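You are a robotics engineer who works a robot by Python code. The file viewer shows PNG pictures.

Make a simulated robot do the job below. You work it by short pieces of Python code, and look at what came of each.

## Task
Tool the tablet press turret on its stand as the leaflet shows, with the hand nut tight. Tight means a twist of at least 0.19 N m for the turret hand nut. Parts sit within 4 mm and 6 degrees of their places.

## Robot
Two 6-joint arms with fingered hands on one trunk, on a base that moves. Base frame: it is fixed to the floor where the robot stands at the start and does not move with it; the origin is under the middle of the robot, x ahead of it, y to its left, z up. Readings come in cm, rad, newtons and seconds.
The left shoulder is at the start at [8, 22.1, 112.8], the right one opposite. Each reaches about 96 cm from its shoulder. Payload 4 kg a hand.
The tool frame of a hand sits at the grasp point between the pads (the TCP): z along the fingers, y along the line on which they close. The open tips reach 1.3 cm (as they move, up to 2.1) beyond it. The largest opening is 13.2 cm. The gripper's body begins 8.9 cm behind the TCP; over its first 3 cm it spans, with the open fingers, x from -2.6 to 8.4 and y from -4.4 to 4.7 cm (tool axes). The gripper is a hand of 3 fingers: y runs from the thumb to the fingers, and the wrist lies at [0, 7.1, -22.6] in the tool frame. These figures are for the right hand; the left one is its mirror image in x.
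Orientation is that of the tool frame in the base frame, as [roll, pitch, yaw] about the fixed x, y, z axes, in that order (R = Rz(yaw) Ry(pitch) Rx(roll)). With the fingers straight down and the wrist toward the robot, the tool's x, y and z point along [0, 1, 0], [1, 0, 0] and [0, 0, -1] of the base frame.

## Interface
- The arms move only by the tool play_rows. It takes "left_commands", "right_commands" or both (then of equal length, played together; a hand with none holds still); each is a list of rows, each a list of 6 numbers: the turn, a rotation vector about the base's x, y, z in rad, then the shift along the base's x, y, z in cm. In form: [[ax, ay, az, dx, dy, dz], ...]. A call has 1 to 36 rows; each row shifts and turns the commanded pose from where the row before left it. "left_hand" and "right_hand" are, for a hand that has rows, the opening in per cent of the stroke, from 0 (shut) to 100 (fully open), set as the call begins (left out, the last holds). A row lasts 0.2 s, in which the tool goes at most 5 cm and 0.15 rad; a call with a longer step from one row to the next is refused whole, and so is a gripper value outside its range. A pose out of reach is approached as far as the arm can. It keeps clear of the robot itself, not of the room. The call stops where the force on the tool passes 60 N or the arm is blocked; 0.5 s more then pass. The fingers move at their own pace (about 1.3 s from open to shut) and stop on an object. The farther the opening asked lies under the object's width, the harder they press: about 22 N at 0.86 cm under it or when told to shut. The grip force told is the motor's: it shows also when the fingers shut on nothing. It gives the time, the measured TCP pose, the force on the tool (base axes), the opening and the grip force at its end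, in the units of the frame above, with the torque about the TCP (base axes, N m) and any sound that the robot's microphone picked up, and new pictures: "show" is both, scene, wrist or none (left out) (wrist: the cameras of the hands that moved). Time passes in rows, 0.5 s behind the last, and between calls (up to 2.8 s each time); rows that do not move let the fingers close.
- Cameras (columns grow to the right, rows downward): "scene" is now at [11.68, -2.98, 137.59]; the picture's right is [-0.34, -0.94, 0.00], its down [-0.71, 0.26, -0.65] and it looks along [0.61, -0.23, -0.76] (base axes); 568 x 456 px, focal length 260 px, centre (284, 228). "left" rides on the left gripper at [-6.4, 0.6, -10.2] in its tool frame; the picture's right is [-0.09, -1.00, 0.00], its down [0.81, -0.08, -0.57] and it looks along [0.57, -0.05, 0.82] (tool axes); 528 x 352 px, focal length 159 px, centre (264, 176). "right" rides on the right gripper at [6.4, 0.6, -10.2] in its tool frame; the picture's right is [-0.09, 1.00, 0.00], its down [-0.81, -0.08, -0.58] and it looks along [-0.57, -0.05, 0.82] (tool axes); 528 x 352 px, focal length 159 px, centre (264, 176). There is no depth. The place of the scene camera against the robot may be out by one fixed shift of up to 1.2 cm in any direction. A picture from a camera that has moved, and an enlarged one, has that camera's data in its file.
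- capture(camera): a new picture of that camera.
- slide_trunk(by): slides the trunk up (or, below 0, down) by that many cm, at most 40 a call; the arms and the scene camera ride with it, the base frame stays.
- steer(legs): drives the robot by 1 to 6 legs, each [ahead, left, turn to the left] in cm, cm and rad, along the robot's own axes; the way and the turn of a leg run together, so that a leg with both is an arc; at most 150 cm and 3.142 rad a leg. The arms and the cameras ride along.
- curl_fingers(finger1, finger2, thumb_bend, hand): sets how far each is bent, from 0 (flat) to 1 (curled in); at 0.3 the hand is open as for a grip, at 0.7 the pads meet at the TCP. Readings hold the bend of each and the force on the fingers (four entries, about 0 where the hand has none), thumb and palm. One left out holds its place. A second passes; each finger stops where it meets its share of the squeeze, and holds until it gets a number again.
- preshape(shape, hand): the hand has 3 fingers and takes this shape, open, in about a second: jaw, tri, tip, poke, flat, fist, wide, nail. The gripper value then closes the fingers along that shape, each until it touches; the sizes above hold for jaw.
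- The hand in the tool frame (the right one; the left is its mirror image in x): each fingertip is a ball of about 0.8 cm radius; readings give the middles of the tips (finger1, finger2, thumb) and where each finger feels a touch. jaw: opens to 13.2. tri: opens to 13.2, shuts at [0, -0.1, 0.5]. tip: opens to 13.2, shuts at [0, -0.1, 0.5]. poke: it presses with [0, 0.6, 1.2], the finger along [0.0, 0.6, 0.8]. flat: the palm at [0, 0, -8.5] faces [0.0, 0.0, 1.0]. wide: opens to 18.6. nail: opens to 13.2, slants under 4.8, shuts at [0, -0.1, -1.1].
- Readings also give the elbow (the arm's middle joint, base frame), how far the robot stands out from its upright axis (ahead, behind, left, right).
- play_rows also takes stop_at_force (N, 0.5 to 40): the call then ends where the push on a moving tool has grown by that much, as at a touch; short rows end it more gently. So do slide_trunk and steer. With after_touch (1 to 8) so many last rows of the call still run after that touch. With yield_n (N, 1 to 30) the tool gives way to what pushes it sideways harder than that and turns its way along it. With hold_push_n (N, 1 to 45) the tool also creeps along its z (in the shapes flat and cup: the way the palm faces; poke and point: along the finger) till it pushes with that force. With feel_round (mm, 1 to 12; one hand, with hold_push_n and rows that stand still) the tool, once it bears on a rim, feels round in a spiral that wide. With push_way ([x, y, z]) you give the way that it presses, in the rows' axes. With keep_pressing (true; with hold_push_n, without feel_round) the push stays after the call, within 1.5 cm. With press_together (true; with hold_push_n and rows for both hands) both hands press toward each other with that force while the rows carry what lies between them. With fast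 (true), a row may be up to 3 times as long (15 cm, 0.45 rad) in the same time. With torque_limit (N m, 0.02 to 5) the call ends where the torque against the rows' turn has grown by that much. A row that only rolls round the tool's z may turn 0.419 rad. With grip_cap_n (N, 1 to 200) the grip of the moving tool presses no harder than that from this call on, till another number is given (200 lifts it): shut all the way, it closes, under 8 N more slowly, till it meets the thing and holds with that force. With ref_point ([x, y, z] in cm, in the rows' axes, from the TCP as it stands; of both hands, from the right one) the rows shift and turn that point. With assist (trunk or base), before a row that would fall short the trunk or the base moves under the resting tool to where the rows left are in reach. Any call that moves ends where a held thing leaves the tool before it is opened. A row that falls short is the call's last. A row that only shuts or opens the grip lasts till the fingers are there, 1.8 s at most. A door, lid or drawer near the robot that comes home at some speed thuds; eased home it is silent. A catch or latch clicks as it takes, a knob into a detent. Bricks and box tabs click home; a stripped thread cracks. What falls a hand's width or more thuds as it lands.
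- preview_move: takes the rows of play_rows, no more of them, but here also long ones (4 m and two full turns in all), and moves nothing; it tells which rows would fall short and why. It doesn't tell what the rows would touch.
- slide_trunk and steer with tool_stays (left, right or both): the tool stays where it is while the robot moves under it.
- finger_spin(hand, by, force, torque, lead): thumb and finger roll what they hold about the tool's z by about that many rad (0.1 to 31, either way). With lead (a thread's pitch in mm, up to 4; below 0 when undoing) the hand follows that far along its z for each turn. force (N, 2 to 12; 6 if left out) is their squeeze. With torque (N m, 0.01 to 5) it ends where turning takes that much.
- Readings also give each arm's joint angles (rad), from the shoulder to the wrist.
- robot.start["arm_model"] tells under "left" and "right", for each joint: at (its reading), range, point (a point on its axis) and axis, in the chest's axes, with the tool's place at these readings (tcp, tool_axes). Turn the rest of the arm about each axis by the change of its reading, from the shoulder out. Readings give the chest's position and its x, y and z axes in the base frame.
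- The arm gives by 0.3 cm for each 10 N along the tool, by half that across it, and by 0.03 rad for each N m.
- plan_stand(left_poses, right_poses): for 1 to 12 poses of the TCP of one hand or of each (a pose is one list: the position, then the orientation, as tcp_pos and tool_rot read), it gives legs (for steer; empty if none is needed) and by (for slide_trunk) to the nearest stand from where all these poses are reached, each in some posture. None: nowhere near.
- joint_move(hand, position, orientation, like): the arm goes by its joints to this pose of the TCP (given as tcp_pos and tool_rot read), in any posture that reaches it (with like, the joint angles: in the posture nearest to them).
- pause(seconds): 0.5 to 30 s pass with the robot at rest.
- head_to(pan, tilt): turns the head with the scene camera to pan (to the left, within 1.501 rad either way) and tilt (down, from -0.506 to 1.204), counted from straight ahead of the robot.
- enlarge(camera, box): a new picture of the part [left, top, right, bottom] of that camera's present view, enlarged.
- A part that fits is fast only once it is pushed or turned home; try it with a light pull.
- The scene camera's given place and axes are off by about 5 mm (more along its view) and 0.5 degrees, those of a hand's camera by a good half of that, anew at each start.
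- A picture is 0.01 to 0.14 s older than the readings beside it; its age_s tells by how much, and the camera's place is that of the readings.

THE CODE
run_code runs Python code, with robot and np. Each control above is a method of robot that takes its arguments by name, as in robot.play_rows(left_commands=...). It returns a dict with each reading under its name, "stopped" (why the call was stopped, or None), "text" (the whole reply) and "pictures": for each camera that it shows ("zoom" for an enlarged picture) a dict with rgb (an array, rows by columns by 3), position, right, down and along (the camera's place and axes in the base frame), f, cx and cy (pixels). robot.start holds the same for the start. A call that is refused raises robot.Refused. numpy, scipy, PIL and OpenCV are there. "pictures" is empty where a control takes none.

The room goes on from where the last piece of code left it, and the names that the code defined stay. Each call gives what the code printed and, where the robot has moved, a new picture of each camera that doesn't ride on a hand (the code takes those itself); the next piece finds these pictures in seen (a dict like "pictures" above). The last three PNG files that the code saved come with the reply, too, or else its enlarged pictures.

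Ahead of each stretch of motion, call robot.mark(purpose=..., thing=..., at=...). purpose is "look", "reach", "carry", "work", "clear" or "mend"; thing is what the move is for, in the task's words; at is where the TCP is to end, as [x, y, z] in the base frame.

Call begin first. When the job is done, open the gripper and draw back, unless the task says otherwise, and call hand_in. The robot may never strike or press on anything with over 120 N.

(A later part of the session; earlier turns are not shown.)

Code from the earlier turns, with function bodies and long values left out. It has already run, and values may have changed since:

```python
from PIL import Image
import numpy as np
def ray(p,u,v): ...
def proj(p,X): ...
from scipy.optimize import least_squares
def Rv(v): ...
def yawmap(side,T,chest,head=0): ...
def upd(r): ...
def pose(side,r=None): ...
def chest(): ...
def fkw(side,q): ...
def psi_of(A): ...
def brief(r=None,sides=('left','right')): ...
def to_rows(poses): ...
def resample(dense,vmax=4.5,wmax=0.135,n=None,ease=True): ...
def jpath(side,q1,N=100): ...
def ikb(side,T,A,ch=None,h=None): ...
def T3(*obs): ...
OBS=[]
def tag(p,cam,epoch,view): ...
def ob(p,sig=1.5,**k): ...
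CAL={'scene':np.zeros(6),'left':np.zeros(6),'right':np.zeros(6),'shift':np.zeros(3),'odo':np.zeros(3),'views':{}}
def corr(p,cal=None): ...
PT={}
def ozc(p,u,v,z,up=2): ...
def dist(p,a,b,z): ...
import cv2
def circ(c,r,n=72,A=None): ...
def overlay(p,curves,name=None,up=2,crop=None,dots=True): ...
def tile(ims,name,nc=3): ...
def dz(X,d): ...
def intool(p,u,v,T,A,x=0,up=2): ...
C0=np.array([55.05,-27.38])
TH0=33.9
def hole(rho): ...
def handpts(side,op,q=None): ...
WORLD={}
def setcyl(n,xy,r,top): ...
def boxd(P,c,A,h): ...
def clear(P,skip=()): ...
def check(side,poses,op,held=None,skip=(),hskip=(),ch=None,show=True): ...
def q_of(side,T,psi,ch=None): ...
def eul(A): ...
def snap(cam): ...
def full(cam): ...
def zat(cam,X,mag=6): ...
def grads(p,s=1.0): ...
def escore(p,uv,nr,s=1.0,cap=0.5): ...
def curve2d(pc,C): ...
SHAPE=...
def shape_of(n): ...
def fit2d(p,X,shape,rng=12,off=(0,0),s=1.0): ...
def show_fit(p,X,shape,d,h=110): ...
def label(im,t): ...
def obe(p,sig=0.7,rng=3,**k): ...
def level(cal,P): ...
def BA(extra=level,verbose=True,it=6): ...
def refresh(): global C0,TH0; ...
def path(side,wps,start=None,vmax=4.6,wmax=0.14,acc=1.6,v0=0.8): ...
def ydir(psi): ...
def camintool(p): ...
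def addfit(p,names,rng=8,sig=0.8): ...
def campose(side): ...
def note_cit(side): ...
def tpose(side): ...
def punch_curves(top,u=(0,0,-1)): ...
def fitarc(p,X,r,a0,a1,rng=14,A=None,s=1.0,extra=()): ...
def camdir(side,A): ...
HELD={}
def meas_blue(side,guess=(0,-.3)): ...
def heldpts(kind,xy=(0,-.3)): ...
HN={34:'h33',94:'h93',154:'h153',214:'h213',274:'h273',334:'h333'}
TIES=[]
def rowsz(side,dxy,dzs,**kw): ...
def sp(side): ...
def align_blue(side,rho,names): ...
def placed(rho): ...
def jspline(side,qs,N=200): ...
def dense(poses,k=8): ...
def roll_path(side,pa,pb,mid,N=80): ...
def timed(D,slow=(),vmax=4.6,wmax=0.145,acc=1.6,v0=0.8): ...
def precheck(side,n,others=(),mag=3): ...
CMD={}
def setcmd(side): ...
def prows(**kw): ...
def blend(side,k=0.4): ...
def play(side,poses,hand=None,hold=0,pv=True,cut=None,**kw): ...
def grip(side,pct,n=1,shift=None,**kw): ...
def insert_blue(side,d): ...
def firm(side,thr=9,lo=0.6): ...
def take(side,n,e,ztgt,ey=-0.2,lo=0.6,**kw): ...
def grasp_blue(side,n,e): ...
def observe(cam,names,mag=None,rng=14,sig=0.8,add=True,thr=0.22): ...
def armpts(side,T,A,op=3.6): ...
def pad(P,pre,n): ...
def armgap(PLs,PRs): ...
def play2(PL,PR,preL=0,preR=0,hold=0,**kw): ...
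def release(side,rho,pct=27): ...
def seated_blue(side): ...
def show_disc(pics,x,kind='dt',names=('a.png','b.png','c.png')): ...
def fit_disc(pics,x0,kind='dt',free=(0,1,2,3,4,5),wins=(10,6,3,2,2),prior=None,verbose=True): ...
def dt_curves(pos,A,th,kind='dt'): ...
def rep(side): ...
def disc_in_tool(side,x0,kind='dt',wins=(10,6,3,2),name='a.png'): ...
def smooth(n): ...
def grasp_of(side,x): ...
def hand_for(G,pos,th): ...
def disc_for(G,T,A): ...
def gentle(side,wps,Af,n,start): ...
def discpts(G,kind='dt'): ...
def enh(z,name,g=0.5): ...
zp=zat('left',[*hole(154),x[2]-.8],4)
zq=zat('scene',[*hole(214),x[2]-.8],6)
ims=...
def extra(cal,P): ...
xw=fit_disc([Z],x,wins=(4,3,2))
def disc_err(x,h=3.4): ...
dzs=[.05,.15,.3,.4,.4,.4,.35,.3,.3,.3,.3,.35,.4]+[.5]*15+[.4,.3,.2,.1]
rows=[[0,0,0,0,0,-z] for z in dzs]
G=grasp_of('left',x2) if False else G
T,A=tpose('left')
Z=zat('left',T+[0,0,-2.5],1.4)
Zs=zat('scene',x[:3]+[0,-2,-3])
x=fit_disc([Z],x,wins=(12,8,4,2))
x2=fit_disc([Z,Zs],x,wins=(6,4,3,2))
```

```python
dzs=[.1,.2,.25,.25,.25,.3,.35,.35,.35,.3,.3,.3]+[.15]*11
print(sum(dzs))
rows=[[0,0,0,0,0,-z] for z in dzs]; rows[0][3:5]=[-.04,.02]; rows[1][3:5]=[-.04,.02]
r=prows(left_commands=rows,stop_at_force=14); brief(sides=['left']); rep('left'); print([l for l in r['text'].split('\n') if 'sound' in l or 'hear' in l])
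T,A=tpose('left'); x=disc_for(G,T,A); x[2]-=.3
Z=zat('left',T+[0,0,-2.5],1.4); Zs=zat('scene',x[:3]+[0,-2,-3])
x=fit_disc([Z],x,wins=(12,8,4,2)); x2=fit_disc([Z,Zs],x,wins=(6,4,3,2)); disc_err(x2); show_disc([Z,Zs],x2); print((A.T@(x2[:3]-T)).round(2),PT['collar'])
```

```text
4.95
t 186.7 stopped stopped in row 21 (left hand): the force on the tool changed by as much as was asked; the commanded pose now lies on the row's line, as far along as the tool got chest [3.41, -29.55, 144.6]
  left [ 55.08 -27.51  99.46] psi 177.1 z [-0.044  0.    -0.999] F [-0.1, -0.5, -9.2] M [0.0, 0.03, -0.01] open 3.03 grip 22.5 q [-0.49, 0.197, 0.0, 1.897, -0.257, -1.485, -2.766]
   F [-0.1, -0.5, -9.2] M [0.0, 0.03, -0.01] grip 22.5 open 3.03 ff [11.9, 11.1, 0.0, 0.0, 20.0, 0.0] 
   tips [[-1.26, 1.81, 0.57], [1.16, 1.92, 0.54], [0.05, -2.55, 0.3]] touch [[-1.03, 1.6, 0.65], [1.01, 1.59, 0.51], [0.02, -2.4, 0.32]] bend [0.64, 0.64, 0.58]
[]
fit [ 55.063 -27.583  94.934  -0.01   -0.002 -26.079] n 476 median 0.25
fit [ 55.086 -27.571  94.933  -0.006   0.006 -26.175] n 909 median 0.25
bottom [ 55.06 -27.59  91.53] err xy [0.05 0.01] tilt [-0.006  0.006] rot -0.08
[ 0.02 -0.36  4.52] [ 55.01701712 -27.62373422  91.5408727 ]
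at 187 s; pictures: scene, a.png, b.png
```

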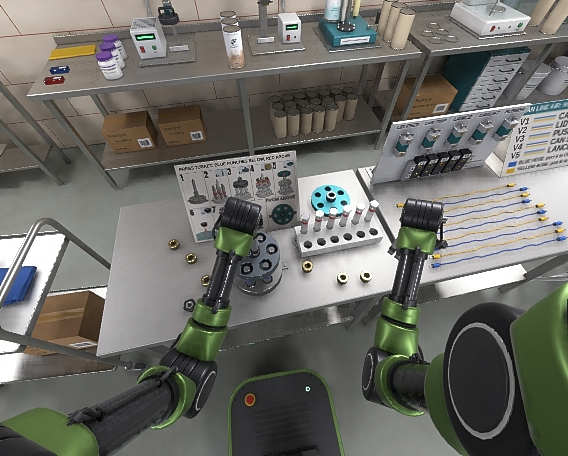

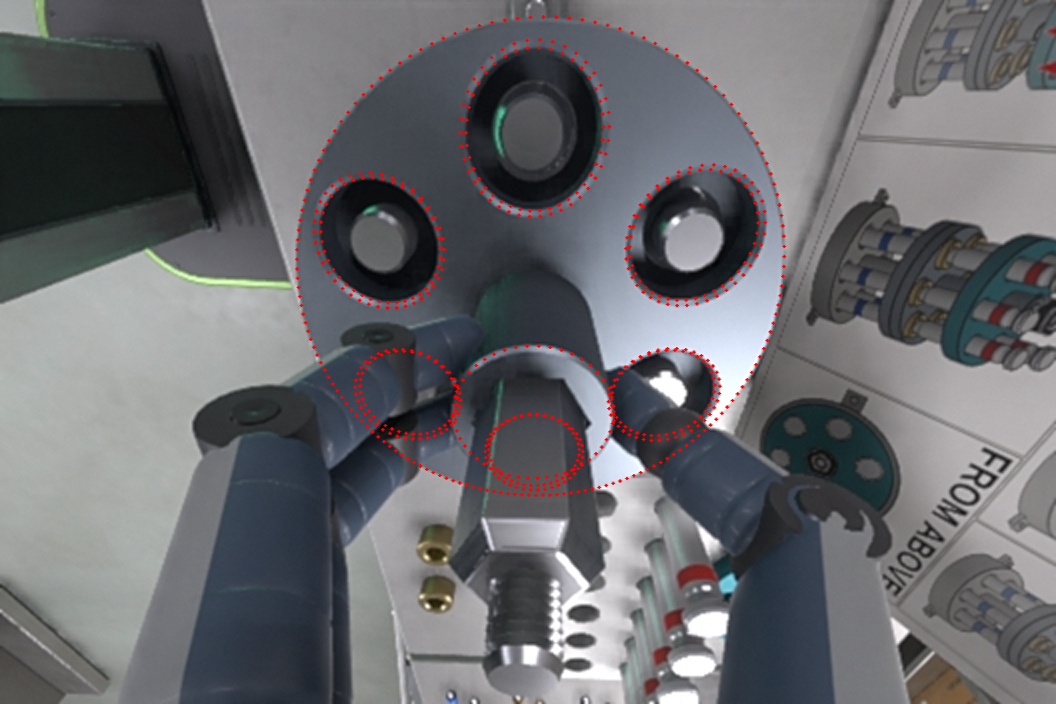

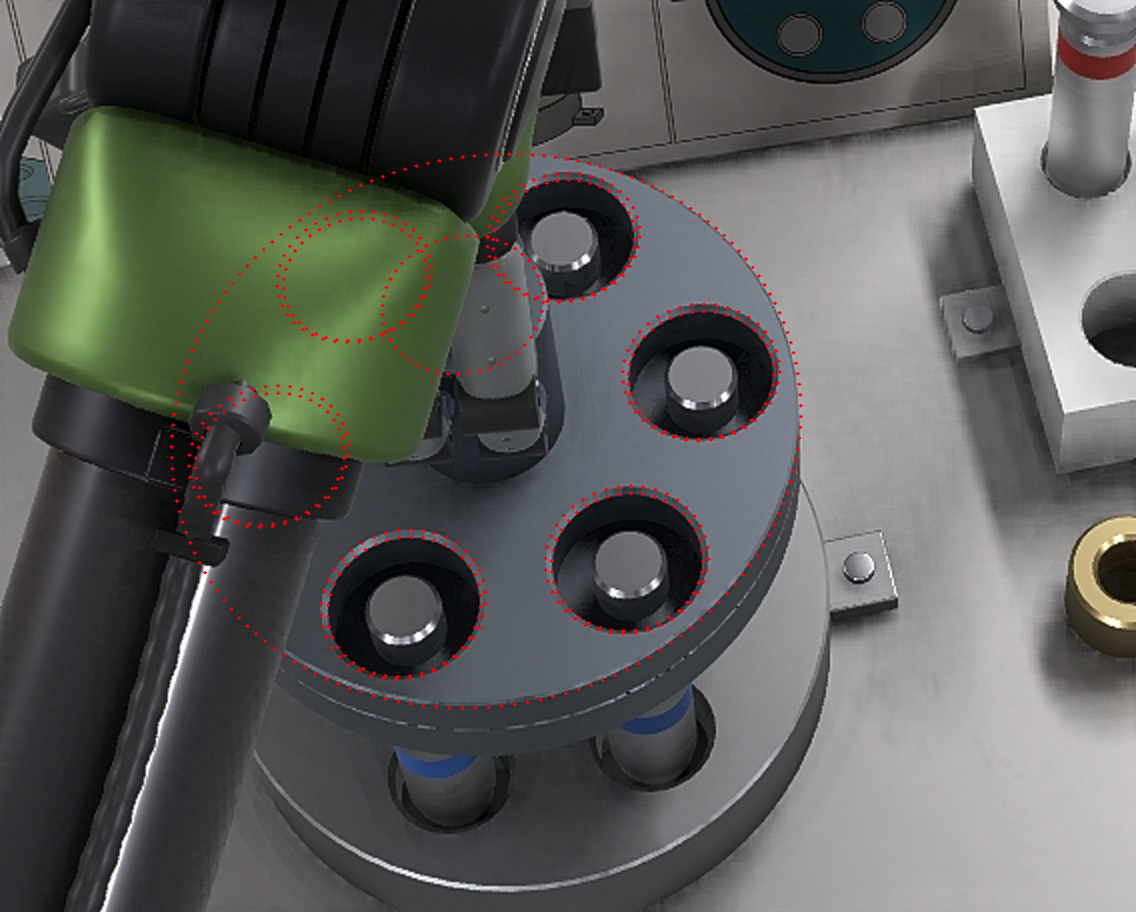

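```python
ZD=94.93
setcyl('disc',C0,8.35,ZD); setcyl('hub',C0,2.12,ZD+5.65)
for k in HN: WORLD.pop('B%d'%k,None); WORLD.pop('B%db'%k,None)
for n in ('dL1','dL2','dL3','dR1','dR2','dR3'): setcyl(n,PT[n],1.91,PT[n][2])
T,A=CMD['left']
robot.mark(purpose="clear", thing="die table", at=[55,-19,100.5])
r=grip('left',49)
setcmd('left'); T,A=CMD['left']
g=PT['dL3'][:2]+0.15*ydir(212); zg=PT['dL3'][2]-0.25
P=path('left',[[T[0],T[1]+4,T[2]+.4,178,1.4],[55.3,-17,100.2,184],[62,-3.5,95,205],[*g,86.5,212,3],[*g,zg,212,1.1]],start=CMD['left'])
m,j,b=check('left',P[:7],6.4); m2,j,b2=check('left',P[6:],6.4); assert min(m,m2)>0.05 and min(v[0] for v in b.values())>0.4 and min(v[0] for v in b2.values())>0.4
robot.mark(purpose="reach", thing="die", at=[*g,zg])
r=play('left',P)
e=precheck('left','dL3',mag=2.5)
Zs=zat('scene',[*C0,ZD]); xs=fit_disc([Zs],[*C0,ZD,0,0,TH0],free=(0,1,5),wins=(4,3,2)); show_disc([Zs],xs,names=['b.png'])
```

```text
meas-cmd [-0.15 -0.    0.05] [ 0.    -0.002  0.001]
t 189.1 stopped None chest [3.36, -29.35, 144.75]
  left [ 54.82 -27.4   99.45] psi 177.2 z [-0.042  0.    -0.999] F [0.0, 0.6, 0.0] M [0.04, 0.0, 0.01] open 6.42 grip 0.1 q [-0.49, 0.195, 0.0, 1.899, -0.258, -1.484, -2.766]
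  tips [[-1.22, 4.03, 0.51], [1.15, 4.07, 0.64], [0.02, -4.08, 0.42]] ff [0.1, 0.0, 0.0, 0.0, 0.0, 0.0]
left n 7 margin 0.15@5 jump 0.10 [('hub', 0.87, 0), ('thread', 1.15, 0), ('hex', 1.59, 0), ('disc', 3.07, 0), ('collar', 6.48, 0), ('leaf', 13.95, 6)]
left n 13 margin 0.15@0 jump 0.15 [('table', 0.78, 12), ('dL3', 1.19, 12), ('dL2', 1.9, 12), ('leaf', 4.34, 12), ('disc', 5.29, 0), ('hub', 9.73, 0)]
   meas-cmd [ 0.18 -0.04  0.07] [-0.009  0.001 -0.   ]
t 193.9 stopped None chest [3.43, -29.39, 144.65]
  left [70.52  2.97 82.33] psi 211.9 z [-0.002 -0.008 -1.   ] F [0.3, 0.4, -0.7] M [-0.01, 0.0, 0.03] open 6.41 grip 0.1 q [0.119, 0.471, 0.0, 0.976, -0.363, -0.831, -2.546]
tcp [70.52  2.96 82.46] dL3 in tool [ 0.1  -0.02 -0.18] [[-1.22, 4.03, 0.51], [1.15, 4.07, 0.64], [0.02, -4.08, 0.42]]
fit [ 55.091 -27.568  94.93    0.      0.     33.86 ] n 617 median 0.27
at 194 s; pictures: scene, a.png, b.png
```

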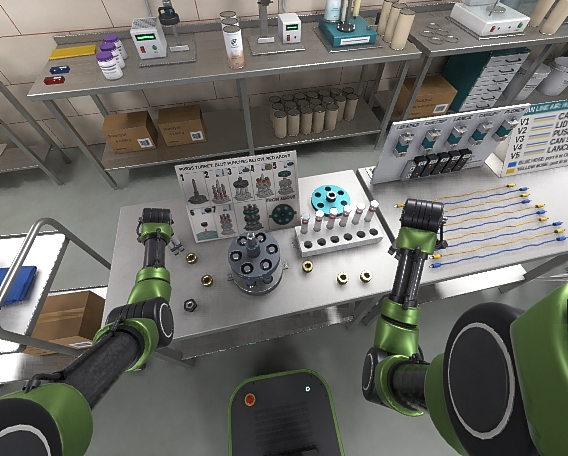

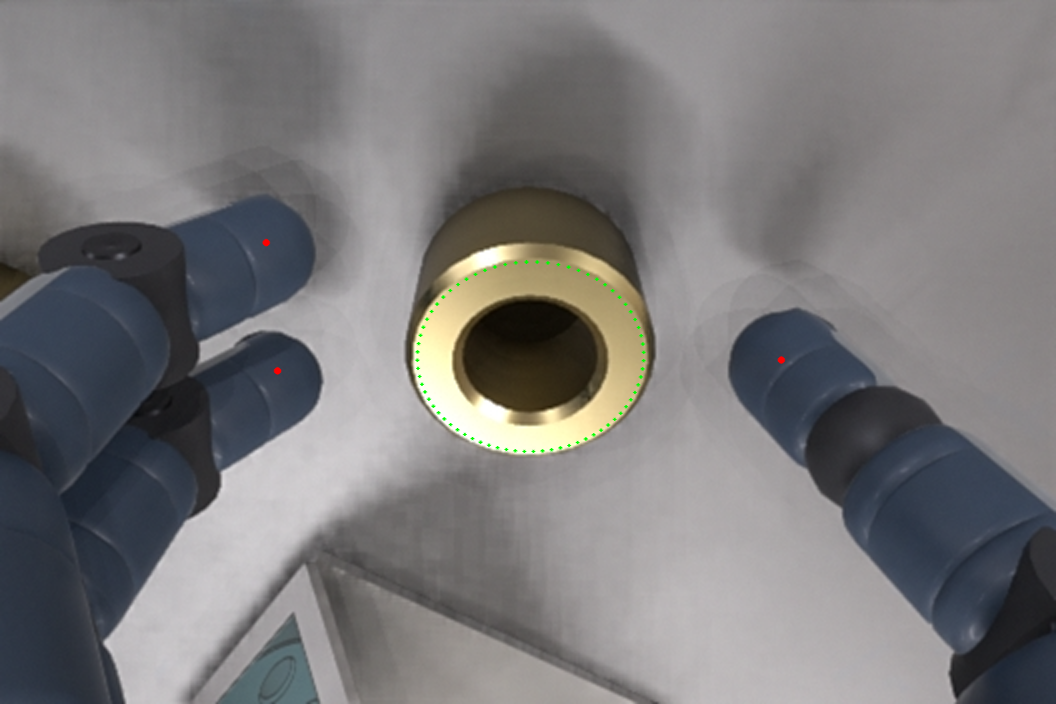

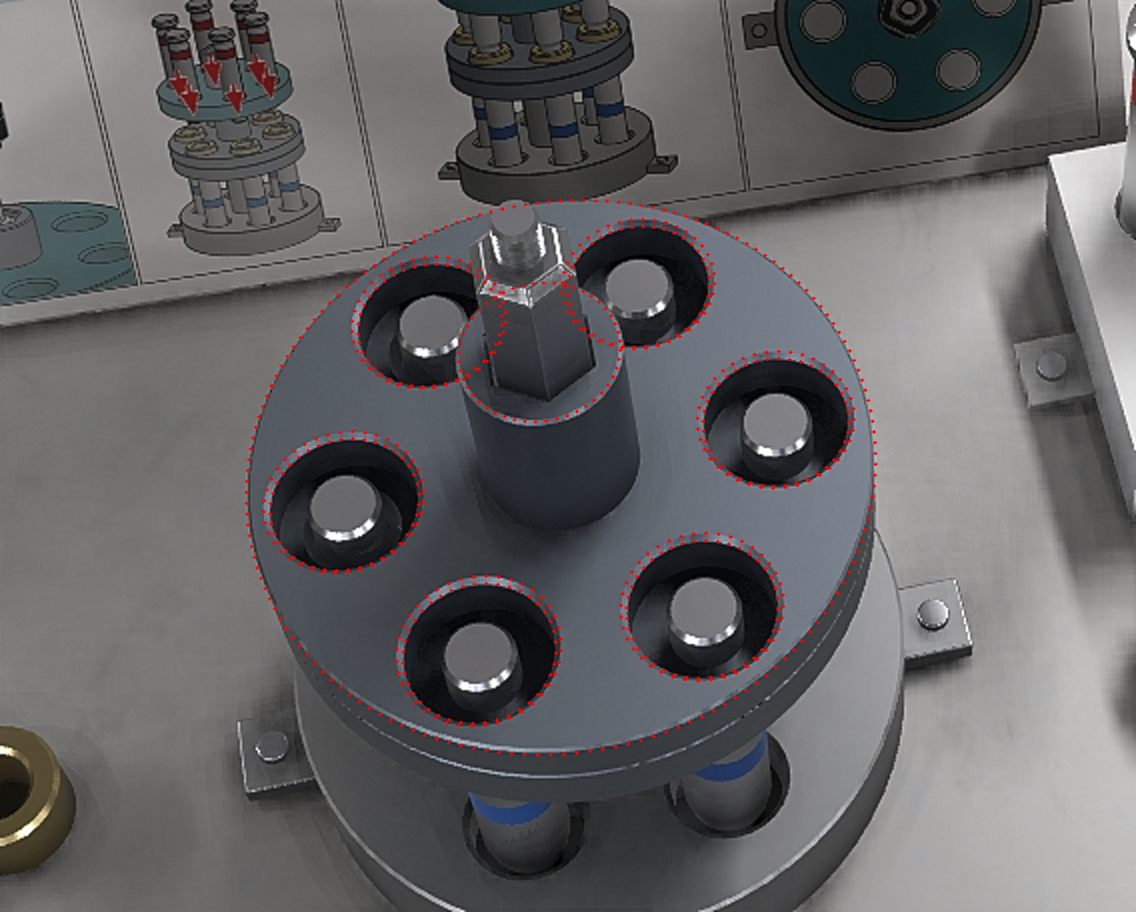

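```python
for k in HN:
    a=np.radians(xs[5]+k-34); PT['p%d'%k]=np.r_[xs[:2]+5.8*np.array([np.cos(a),np.sin(a)]),ZD]
ims=observe('scene',['p%d'%k for k in HN]+['dR1','r1','dL1','nut'],rng=4,sig=.7)
def extra(cal,P):
    out=list(level(cal,P))
    for n,T,A,xy,s in TIES: out+=list(((A.T@(P[n]-T))[:2]-xy)/s)
    for k,h in HN.items():
        if 'bS%d'%k in P: out+=list((P['bS%d'%k]-P[h]-[0,0,11.1])/[.05,.05,.08])
    for pre,dzz in (('p',11.11),('t',None)):
        if all(pre+'%d'%k in P for k in HN):
            H=np.array([P[pre+'%d'%k] for k in HN]); c=H.mean(0); w=(H[:,0]-c[0]+1j*(H[:,1]-c[1]))*np.exp(-1j*np.pi/3*np.arange(6)); m=w.mean(); w=w-m
            out+=list(w.real/.01)+list(w.imag/.01)+list((H[:,2]-c[2])/.02)+[(abs(m)-5.8)/.02]+list((c-P['collar'])[:2]/.08)+[(c[2]-P['h33'][2]-(dzz or ZT_REL))/(.06 if dzz else .3)]
    return np.array(out)
BA(extra,verbose=False); refresh(); print([PT['p%d'%k].round(2).tolist() for k in HN])
def diepts(z=-.2): return np.array([[*(np.array([np.cos(a),np.sin(a)])*1.6),z+2.08,.3] for a in np.linspace(0,6.28,12)])
def grasp_die(side,n,e):
    T,A=tpose(side); sh=A@np.array([e[0] if abs(e[0])>0.15 else 0,(e[1]+.1) if abs(e[1]+.1)>0.25 else 0,(e[2]+.25) if abs(e[2]+.25)>0.2 else 0])
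    r=grip(side,0,n=7,shift=sh,grip_cap_n=10) if np.abs(sh).max()>0 else grip(side,0,n=2,grip_cap_n=10)
    firm(side,thr=5,lo=2.8); WORLD.pop(n,None); T,A=tpose(side); HELD['ztop']=float((A.T@(PT[n]-T))[2]); print('ztop',HELD['ztop']); return CMD[side]
def fit3d(p,X,shape,free=(0,1,2),wins=(10,5,2.5,2),prior=(1,1,.15),tilt=False):
    pc=corr(p); x=np.r_[X,0,0].astype(float); x0=x.copy(); free=list(free)+([3,4] if tilt else []); sg=np.r_[prior,.1,.1]
    cur=lambda x:[circ([0,0,h],r,64)@Rv([x[3],x[4],0]).T+x[:3] for h,r in shape]
    for w in wins:
        cs=[curve2d(pc,C) for C in cur(x)]; uv=np.concatenate([c[0] for c in cs]); nr=np.concatenate([c[1] for c in cs])
        t=np.arange(-w,w+.01,.25); S=escore(p,uv[None]+t[:,None,None]*nr[None],nr[None],1.0,cap=.8)*np.exp(-.5*(t/w/1.2)**2)[:,None]
        k=S.argmax(0); s=S.max(0); ok=(s>0.16)&(k>0)&(k<len(t)-1); tg=uv+t[k][:,None]*nr
        def f(v):
            y=x.copy(); y[free]=v; return np.r_[(((proj(pc,np.concatenate(cur(y)))-tg)*nr).sum(1)*np.sqrt(s))[ok],((y-x0)/sg)[free]]
        x[free]=least_squares(f,x[free],loss='cauchy',f_scale=max(.4,w/8)).x
    return x,cur(x)
def meas_die(side):
    T,A=tpose(side); X=T+A@[0,-.1,HELD['ztop']]; z=zat(side,X,2.5); sh=SHAPE['d']
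    uv,d,sc=fit2d(z,X,sh,22); o,dr=ray(corr(z),*uv); X=o+dr*(X[2]-o[2])/dr[2]
    x,cs=fit3d(z,X,sh,wins=(3,2,2),tilt=True); print('die in tool',(A.T@(X-T)).round(2),'3d',(A.T@(x[:3]-T)).round(2),'tilt',x[3:].round(3),'sc %.2f'%sc)
    return X,x,overlay(z,[np.concatenate([circ(dz(X,h),r,48) for h,r in sh])],up=1)
def align_die(side,rho,names):
    ims=observe(side,names,rng=14,sig=1.0); BA(extra,verbose=False); print('view',CAL['views'].get(full(side)['view'],np.zeros(6)).round(3))
    X,x,im=meas_die(side); d=PT['p%d'%rho]-X; print('pocket - die',d.round(2),'3d',(PT['p%d'%rho]-x[:3]).round(2))
    tile(ims+[cv2.resize(im[:,88:440],(200,200),interpolation=cv2.INTER_AREA)],'a.png',7)
    Zw=zat(side,dz(PT['p%d'%rho],1),1.7); overlay(Zw,[circ(PT['p%d'%k],2.1,48) for k in HN]+[circ(X,1.72,48)],'b.png')
    Zs=zat('scene',[*C0,ZD]); overlay(Zs,[circ(PT['p%d'%rho],2.1,48),circ(X,1.72,48),circ(dz(X,-2.2),1.9,48)],'c.png')
    return d
T,A=grasp_die('left','dL3',e)
g=PT['p154'][:2]+0.1*ydir(230)
P=path('left',[[T[0],T[1],84.5,212,1.5],[63,-1,92,213],[54,-11,98.2,220],[48.6,-20.5,98.5,227,3.5],[*g,97.75,230,1.6]],start=(T,A))
m,j,b=check('left',P,3.4,diepts(),hskip=('table',)); assert m>0.05 and min(v[0] for v in b.values())>0.3
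robot.mark(purpose="carry", thing="die", at=[*g,96.4])
r=play('left',P,hold=1); rep('left')
d=align_die('left',154,['p94','p214','p154','dL1'])
```

```text
C0 [ 55.02 -27.6 ] TH0 33.91 R 5.802 z 83.83
[[59.89, -24.34, 94.96], [54.69, -21.78, 94.96], [49.87, -25.02, 94.96], [50.25, -30.8, 94.96], [55.46, -33.36, 94.96], [60.28, -30.13, 94.96]]
   meas-cmd [ 0.12 -0.02  0.01] [-0.006  0.001 -0.   ]
t 195.9 stopped None chest [3.45, -29.38, 144.65]
  left [70.53  2.97 82.3 ] psi 211.9 z [-0.002 -0.008 -1.   ] F [0.1, 0.7, -0.7] M [-0.01, 0.01, -0.04] open 3.06 grip 7.7 q [0.119, 0.471, 0.0, 0.976, -0.363, -0.831, -2.546]
  tips [[-1.22, 2.07, 0.47], [1.23, 2.1, 0.56], [0.03, -2.66, 0.36]] ff [3.4, 3.7, 0.0, 0.0, 7.0, 0.0]
ztop -0.21956487713113396
left n 16 margin 0.14@15 jump 0.21 [('h:disc', 0.64, 15), ('table', 0.81, 0), ('disc', 1.47, 15), ('h:hub', 1.84, 15), ('hex', 2.15, 15), ('thread', 2.3, 15)]
   meas-cmd [-0.23  0.04 -0.16] [-0.004 -0.001  0.002]
t 199.6 stopped None chest [3.24, -29.52, 144.77]
  left [ 49.73 -24.97  97.7 ] psi 230.1 z [ 0.002 -0.002 -1.   ] F [0.7, -0.7, -1.2] M [0.04, -0.01, 0.0] open 3.07 grip 10.3 q [-0.6, 0.138, 0.0, 1.904, -0.73, -1.861, -1.955]
   F [0.7, -0.7, -1.2] M [0.04, -0.01, 0.0] grip 10.3 open 3.07 ff [4.5, 5.4, 0.1, 0.0, 9.1, 0.0] 
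   tips [[-1.22, 2.07, 0.47], [1.23, 2.1, 0.56], [0.03, -2.46, 0.36]] touch [[-0.88, 1.56, 0.45], [0.83, 1.68, 0.49], [0.05, -1.92, 0.34]] bend [0.62, 0.62, 0.59]
view [ 0.001 -0.002 -0.     0.065  0.085 -0.05 ]
die in tool [ 0.05 -0.13 -0.22] 3d [-0.05 -0.11 -0.38] tilt [ 0.012 -0.007] sc 0.60
pocket - die [ 0.18 -0.06 -2.8 ] 3d [ 0.26 -0.1  -2.96]
at 200 s; pictures: scene, a.png, b.png, c.png
```

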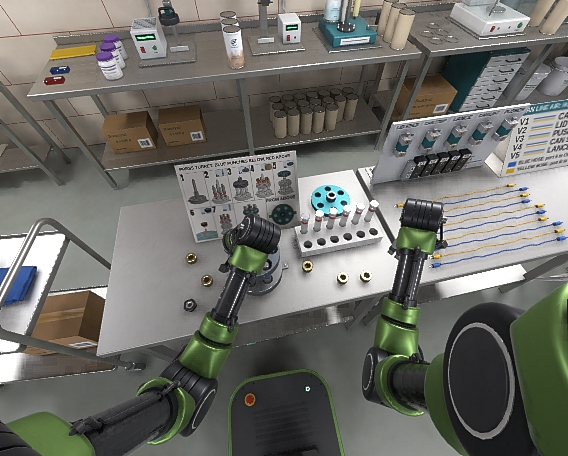

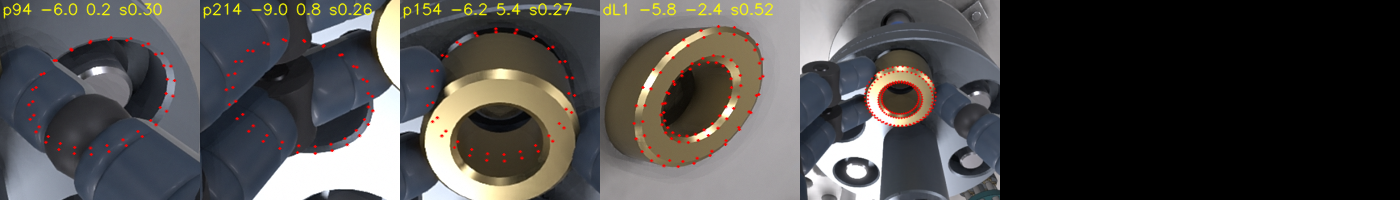

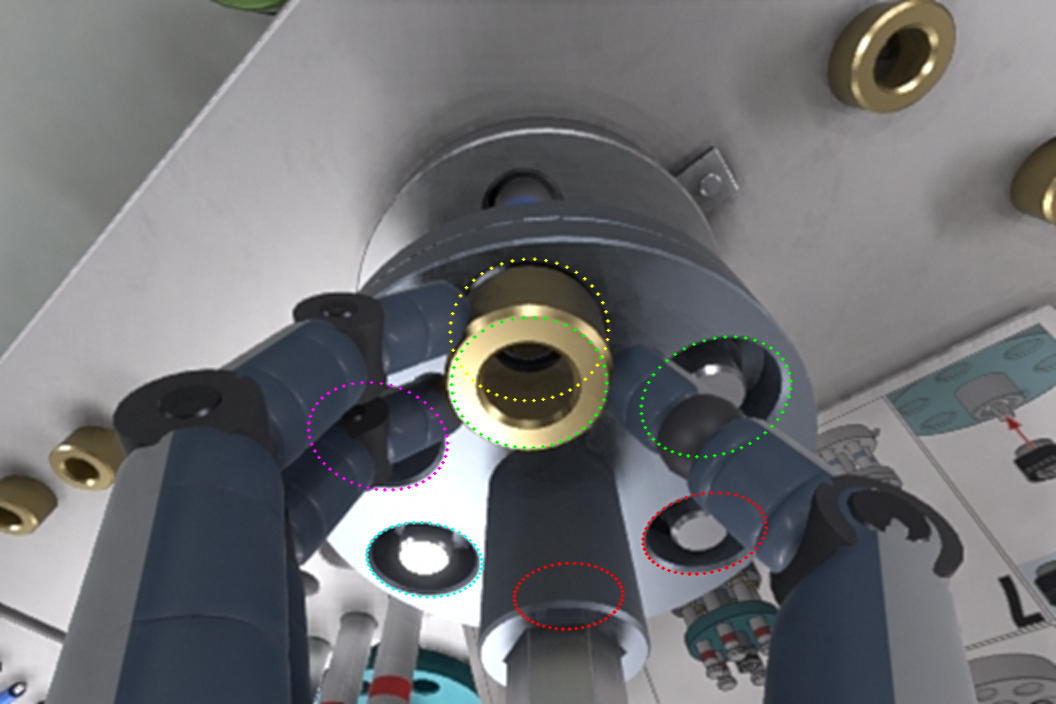

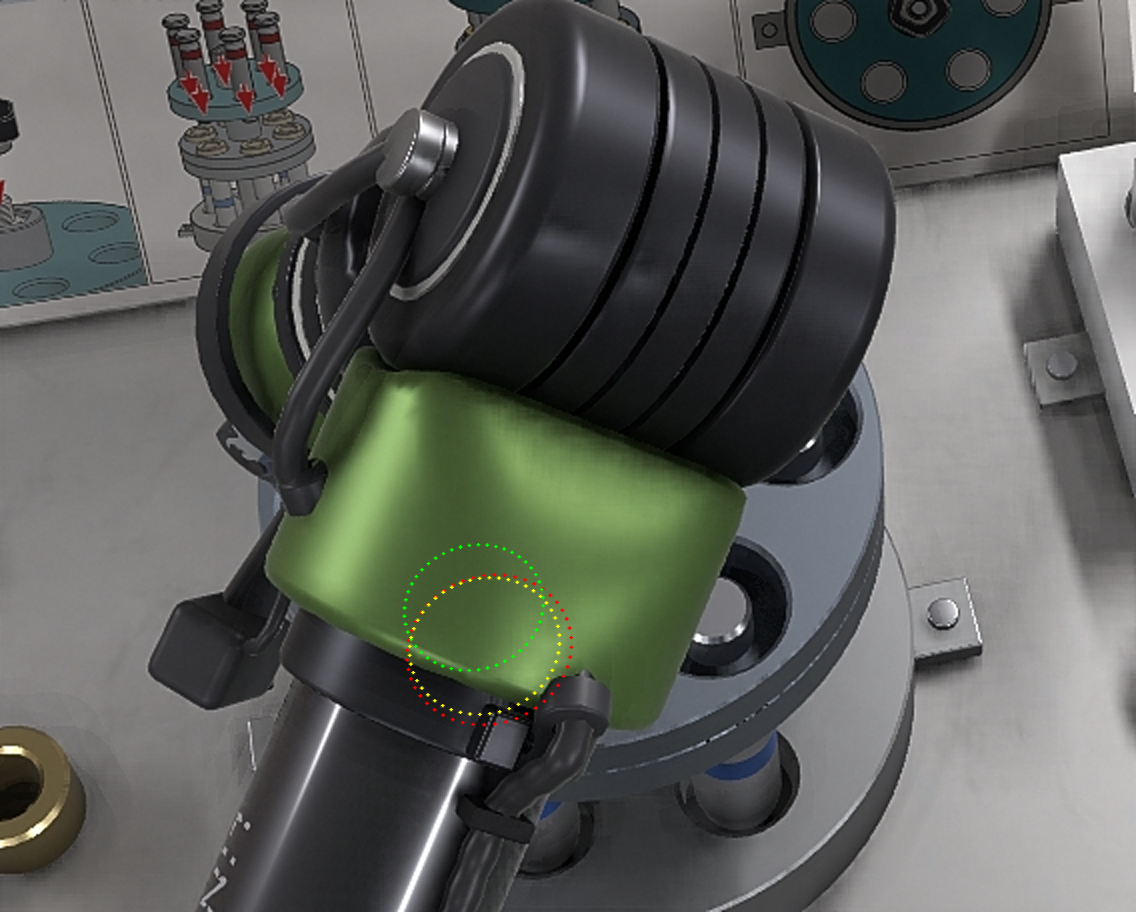

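```python
v=full('left')['view']; OBS[:]=[o for o in OBS if not(o[1]['view']==v and o[0][0]=='p')]
ims=observe('left',['p274','p34','dL2','dR1'],rng=10,sig=1.0); BA(extra,verbose=False)
def disc_now(pre='p'):
    H=np.array([PT[pre+'%d'%k] for k in HN]); c=H.mean(0); w=((H[:,0]-c[0]+1j*(H[:,1]-c[1]))*np.exp(-1j*np.pi/3*np.arange(6))).mean(); return np.r_[c,0,0,np.degrees(np.angle(w))]
def align_die(side,rho):
    D0=disc_now(); Zw=zat(side,dz(PT['p%d'%rho],.5)*.75+.25*np.r_[C0,ZD],1.7)
    xd=fit_disc([Zw],D0,free=(0,1,2),wins=(7,4,2.5,2),prior=[.2,.2,.12,1,1,1]); off=xd[:3]-D0[:3]; print('disc seen off by',off.round(2))
    X,x,im=meas_die(side); pk=PT['p%d'%rho]+off; d=pk-X; d3=pk-x[:3]; print('pocket - die',d.round(2),'3d',d3.round(2))
    overlay(Zw,[np.concatenate(dt_curves(xd[:3],np.eye(3),xd[5])),circ(X,1.72,48),circ(dz(X,-2.2),1.905,48)],'b.png')
    return (d+d3)/2
d=align_die('left',154); tile(ims,'a.png',4)
```

```text
fit [ 55.103 -27.653  94.985   0.      0.     33.815] n 460 median 0.3
disc seen off by [ 0.05 -0.07 -0.01]
die in tool [ 0.09 -0.11 -0.22] 3d [-0.01 -0.09 -0.38] tilt [ 0.014 -0.004] sc 0.60
pocket - die [ 0.19 -0.07 -2.83] 3d [ 0.27 -0.12 -2.98]
at 200 s; pictures: b.png, a.png
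```

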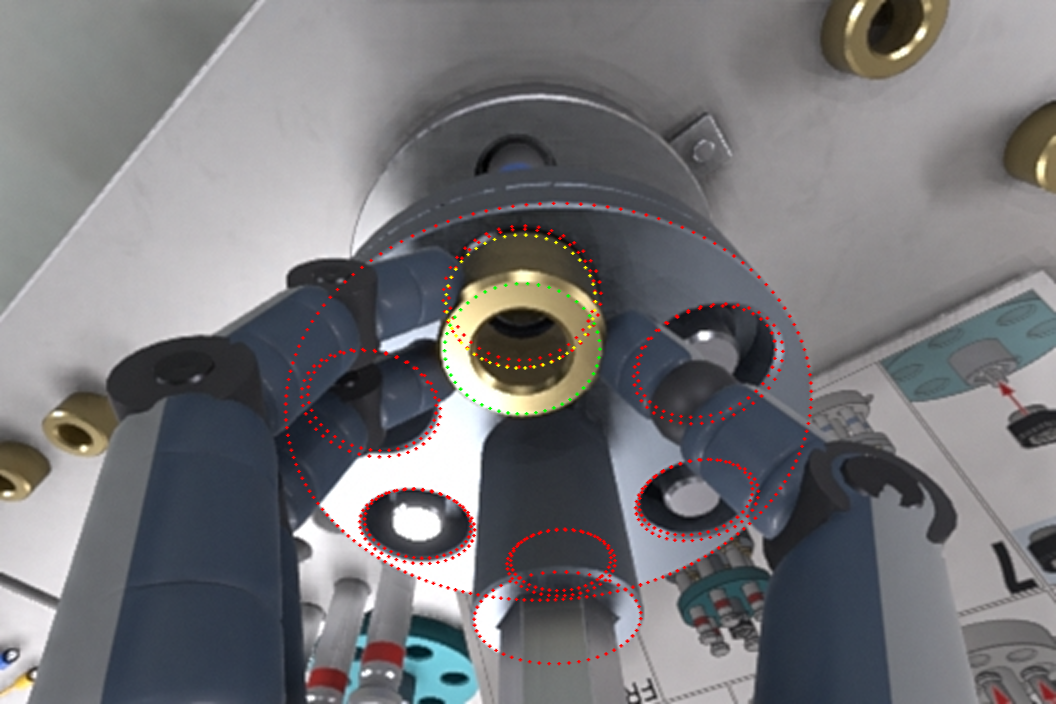

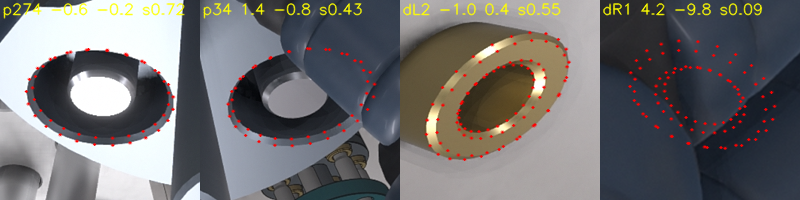

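```python
def insert_die(side,d,tot=None):
    T,A=tpose(side); tot=tot or (T[2]-(PT['p34'][2]+1.3)); n=int(np.ceil((tot-.1)/.2))
    rows=[[0,0,0,d[0]*.7,d[1]*.7,-.03],[0,0,0,d[0]*.3,d[1]*.3,-.07]]+[[0,0,0,0,0,-(tot-.1)/n]]*n
    r=prows(**{side+'_commands':rows},stop_at_force=5); brief(sides=[side]); rep(side); T,A=tpose(side); print('tcp over disc %.2f'%(T[2]-PT['p34'][2])); return T[2]-PT['p34'][2]
h=insert_die('left',d)
d2=align_die('left',154)
```

```text
t 201.9 stopped stopped in row 8 (left hand): the force on the tool changed by as much as was asked; the commanded pose now lies on the row's line, as far along as the tool got chest [3.23, -29.51, 144.77]
  left [ 49.9  -25.23  96.63] psi 230.1 z [ 0.002 -0.002 -1.   ] F [-1.0, 2.1, 0.5] M [0.03, 0.0, 0.02] open 3.08 grip 10.1 q [-0.602, 0.138, 0.0, 1.878, -0.724, -1.841, -1.936]
   F [-1.0, 2.1, 0.5] M [0.03, 0.0, 0.02] grip 10.1 open 3.08 ff [4.7, 5.5, 0.0, 0.0, 10.1, 0.0] 
   tips [[-1.22, 2.07, 0.47], [1.23, 1.96, 0.49], [0.02, -2.53, 0.33]] touch [[-0.93, 1.69, 0.55], [0.82, 1.5, 0.47], [0.03, -1.91, 0.3]] bend [0.62, 0.63, 0.59]
tcp over disc 1.73
fit [ 55.146 -27.554  95.057   0.      0.     33.815] n 445 median 0.3
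disc seen off by [0.09 0.03 0.06]
die in tool [ 0.07 -0.03 -0.22] 3d [-0.1  -0.01 -0.5 ] tilt [ 0.004 -0.016] sc 0.50
pocket - die [-0.09  0.09 -1.9 ] 3d [ 0.06 -0.01 -2.18]
at 202 s; pictures: scene, b.png
```

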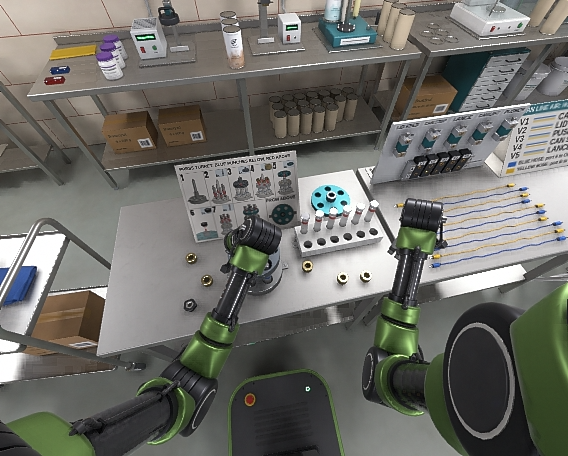

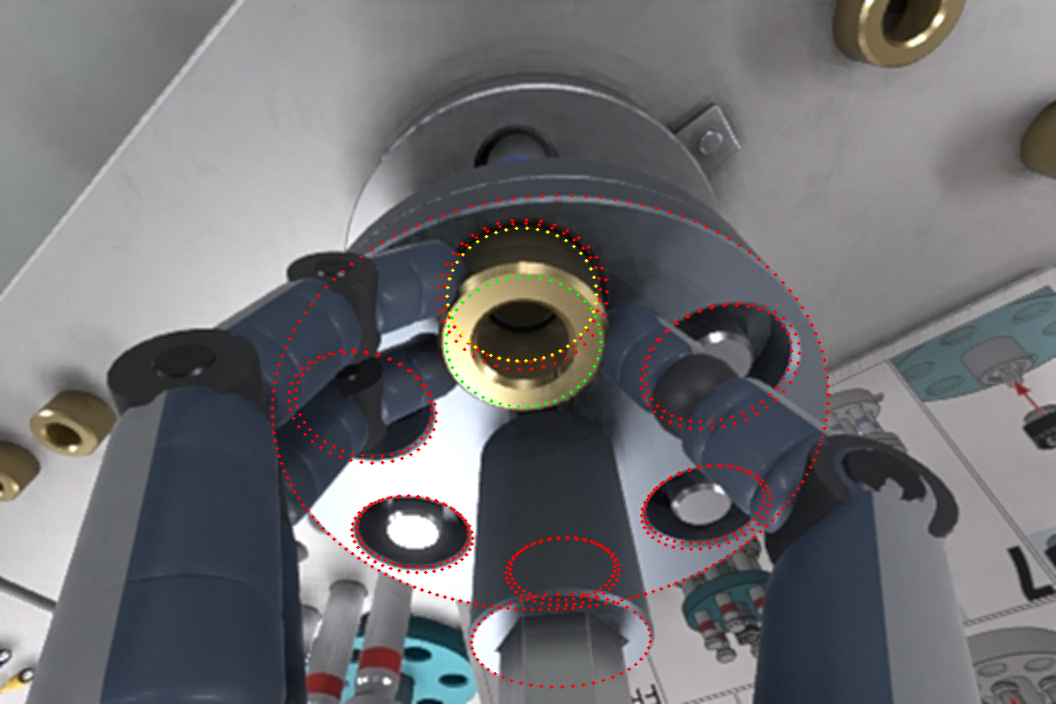

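```python
r=prows(left_commands=[[0,0,0,-.05,.11,0],[0,0,0,0,0,-.12],[0,0,0,0,0,-.12],[0,0,0,0,0,-.12],[0,0,0,0,0,-.12]],stop_at_force=5); brief(sides=['left']); rep('left')
print(tpose('left')[0][2]-PT['p34'][2]); d2=align_die('left',154)
```

```text
t 203.5 stopped stopped in row 5 (left hand): the force on the tool changed by as much as was asked; the commanded pose now lies on the row's line, as far along as the tool got chest [3.22, -29.54, 144.78]
  left [ 49.93 -25.23  96.62] psi 230.1 z [ 0.    -0.001 -1.   ] F [-3.2, 1.7, 2.7] M [0.01, 0.0, 0.03] open 3.11 grip 10.0 q [-0.6, 0.14, 0.0, 1.874, -0.724, -1.841, -1.937]
   F [-3.2, 1.7, 2.7] M [0.01, 0.0, 0.03] grip 10.0 open 3.11 ff [6.1, 4.9, 0.1, 0.0, 9.2, 0.1] 
   tips [[-1.2, 1.97, 0.5], [1.23, 1.96, 0.49], [0.04, -2.58, 0.39]] touch [[-0.94, 1.48, 0.47], [0.81, 1.51, 0.48], [0.02, -1.89, 0.37]] bend [0.63, 0.63, 0.59]
1.7161290641723923
fit [ 55.156 -27.554  95.05    0.      0.     33.815] n 449 median 0.31
disc seen off by [0.1  0.03 0.05]
die in tool [ 0.08 -0.07 -0.22] 3d [-0.12 -0.03 -0.53] tilt [0.001 0.   ] sc 0.51
pocket - die [-0.14  0.07 -1.89] 3d [ 0.03 -0.03 -2.2 ]
at 204 s; pictures: scene, b.png
```

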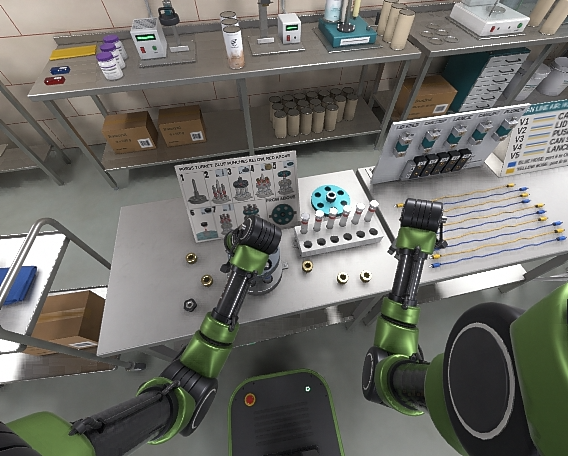

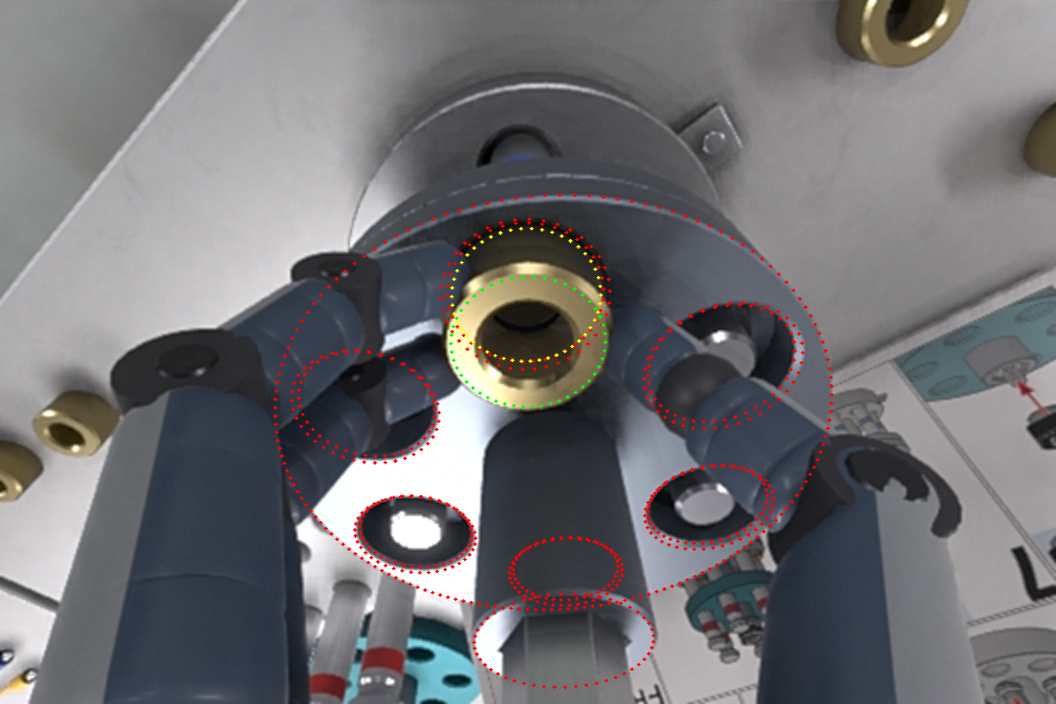

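```python
r=prows(left_commands=[[0,0,0,-.12,.08,.08],[0,0,0,-.08,.05,0],[0,0,0,0,0,-.15],[0,0,0,0,0,-.15],[0,0,0,0,0,-.15],[0,0,0,0,0,-.12]],stop_at_force=6); brief(sides=['left']); rep('left')
print(tpose('left')[0][2]-PT['p34'][2]); d2=align_die('left',154)
```

```text
meas-cmd [ 0.11 -0.18 -0.  ] [-0.001 -0.    -0.003]
t 205.2 stopped None chest [3.16, -29.47, 144.83]
  left [ 49.92 -24.97  96.31] psi 230.1 z [ 0.002 -0.002 -1.   ] F [0.2, -0.4, -0.1] M [0.01, -0.02, -0.03] open 3.09 grip 10.0 q [-0.599, 0.131, 0.0, 1.871, -0.721, -1.829, -1.929]
   F [0.2, -0.4, -0.1] M [0.01, -0.02, -0.03] grip 10.0 open 3.09 ff [5.6, 5.3, 0.0, 0.1, 9.9, 0.0] 
   tips [[-1.2, 1.97, 0.5], [1.23, 1.96, 0.49], [0.04, -2.58, 0.39]] touch [[-0.85, 1.63, 0.58], [0.78, 1.47, 0.52], [-0.01, -1.92, 0.49]] bend [0.63, 0.63, 0.59]
1.2245753320621162
fit [ 55.125 -27.718  95.086   0.      0.     33.815] n 451 median 0.29
disc seen off by [ 0.07 -0.13  0.09]
die in tool [ 0.08 -0.07 -0.22] 3d [-0.08 -0.05 -0.49] tilt [-0.003  0.004] sc 0.53
pocket - die [-0.09 -0.04 -1.36] 3d [ 0.05 -0.13 -1.63]
at 205 s; pictures: scene, b.png
```

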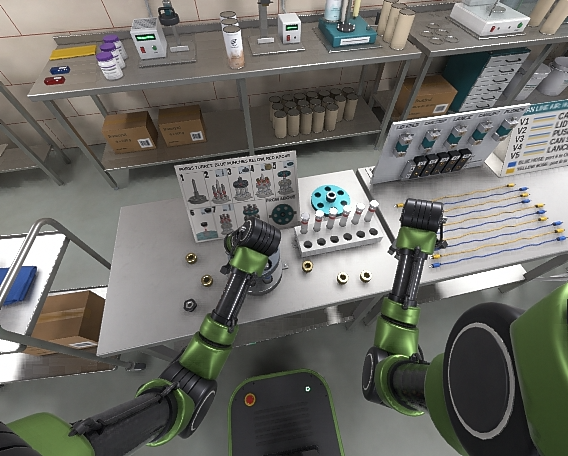

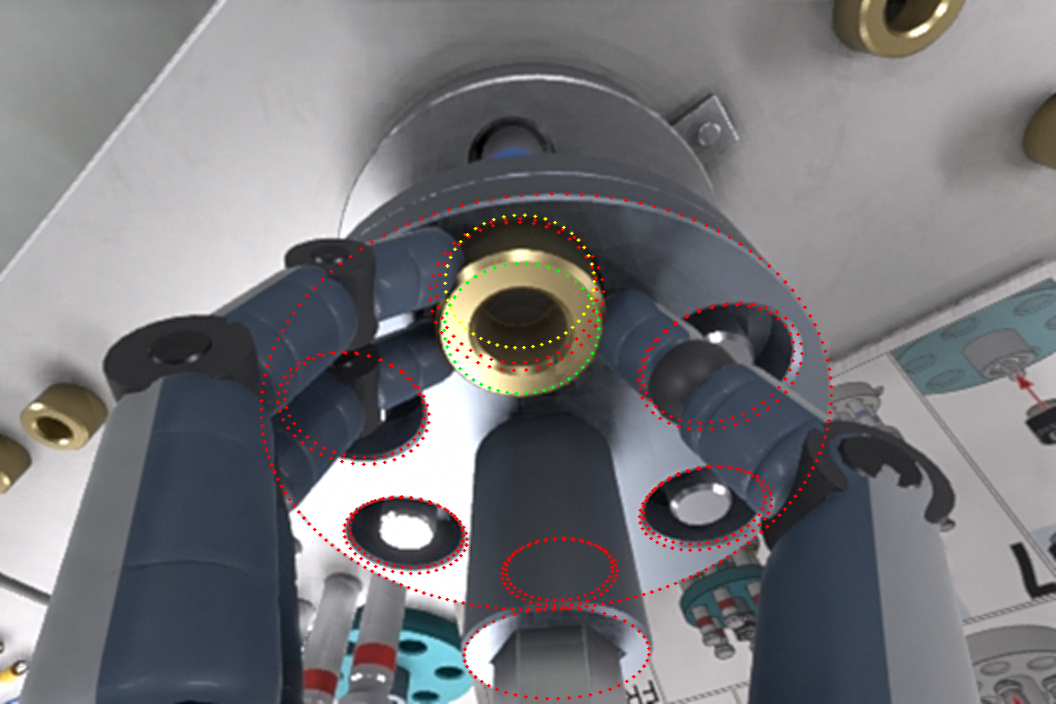

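```python
def die_height(side,rho):
    T,A=tpose(side); D0=disc_now(); Zw=zat(side,dz(PT['p%d'%rho],.5)*.75+.25*np.r_[C0,ZD],1.7); z=zat(side,dz(PT['p%d'%rho],.8),2.5)
    xd=fit_disc([Zw],D0,free=(0,1,2),wins=(7,4,2.5,2),prior=[.2,.2,.12,1,1,1],verbose=False); pk=PT['p%d'%rho]+xd[:3]-D0[:3]
    hs=np.arange(.3,2.6,.04); pc=corr(z); S=[]
    for h in hs:
        cs=[curve2d(pc,circ(dz(pk,h+hh),r,48)) for hh,r in SHAPE['d']]; uv=np.concatenate([c[0] for c in cs]); nr=np.concatenate([c[1] for c in cs])
        S.append(max(escore(z,uv+[du,0],nr,1.3).mean() for du in (-4,-2,0,2,4)))
    h=hs[int(np.argmax(S))]; print('die top over disc %.2f score %.2f'%(h,max(S)))
    overlay(z,[circ(dz(pk,.78+hh),r,36) for hh,r in SHAPE['d']],'c.png'); return h
robot.mark(purpose="clear", thing="die", at=[*PT['p154'][:2],98.5])
r=grip('left',34); h=die_height('left',154)
```

```text
meas-cmd [ 0.13 -0.11 -0.16] [-0.002 -0.    -0.002]
t 206.9 stopped None chest [3.17, -29.45, 144.83]
  left [ 49.92 -25.03  96.06] psi 230.1 z [ 0.002 -0.002 -1.   ] F [-0.1, 0.7, 0.3] M [0.0, 0.04, 0.0] open 3.81 grip 0.0 q [-0.599, 0.129, 0.0, 1.869, -0.721, -1.827, -1.927]
  tips [[-1.24, 2.43, 0.39], [1.16, 2.42, 0.44], [-0.01, -2.51, 0.3]] ff [0.1, 0.0, 0.0, 0.0, 0.4, 0.1]
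die top over disc 0.70 score 0.52
at 207 s; pictures: scene, c.png
```

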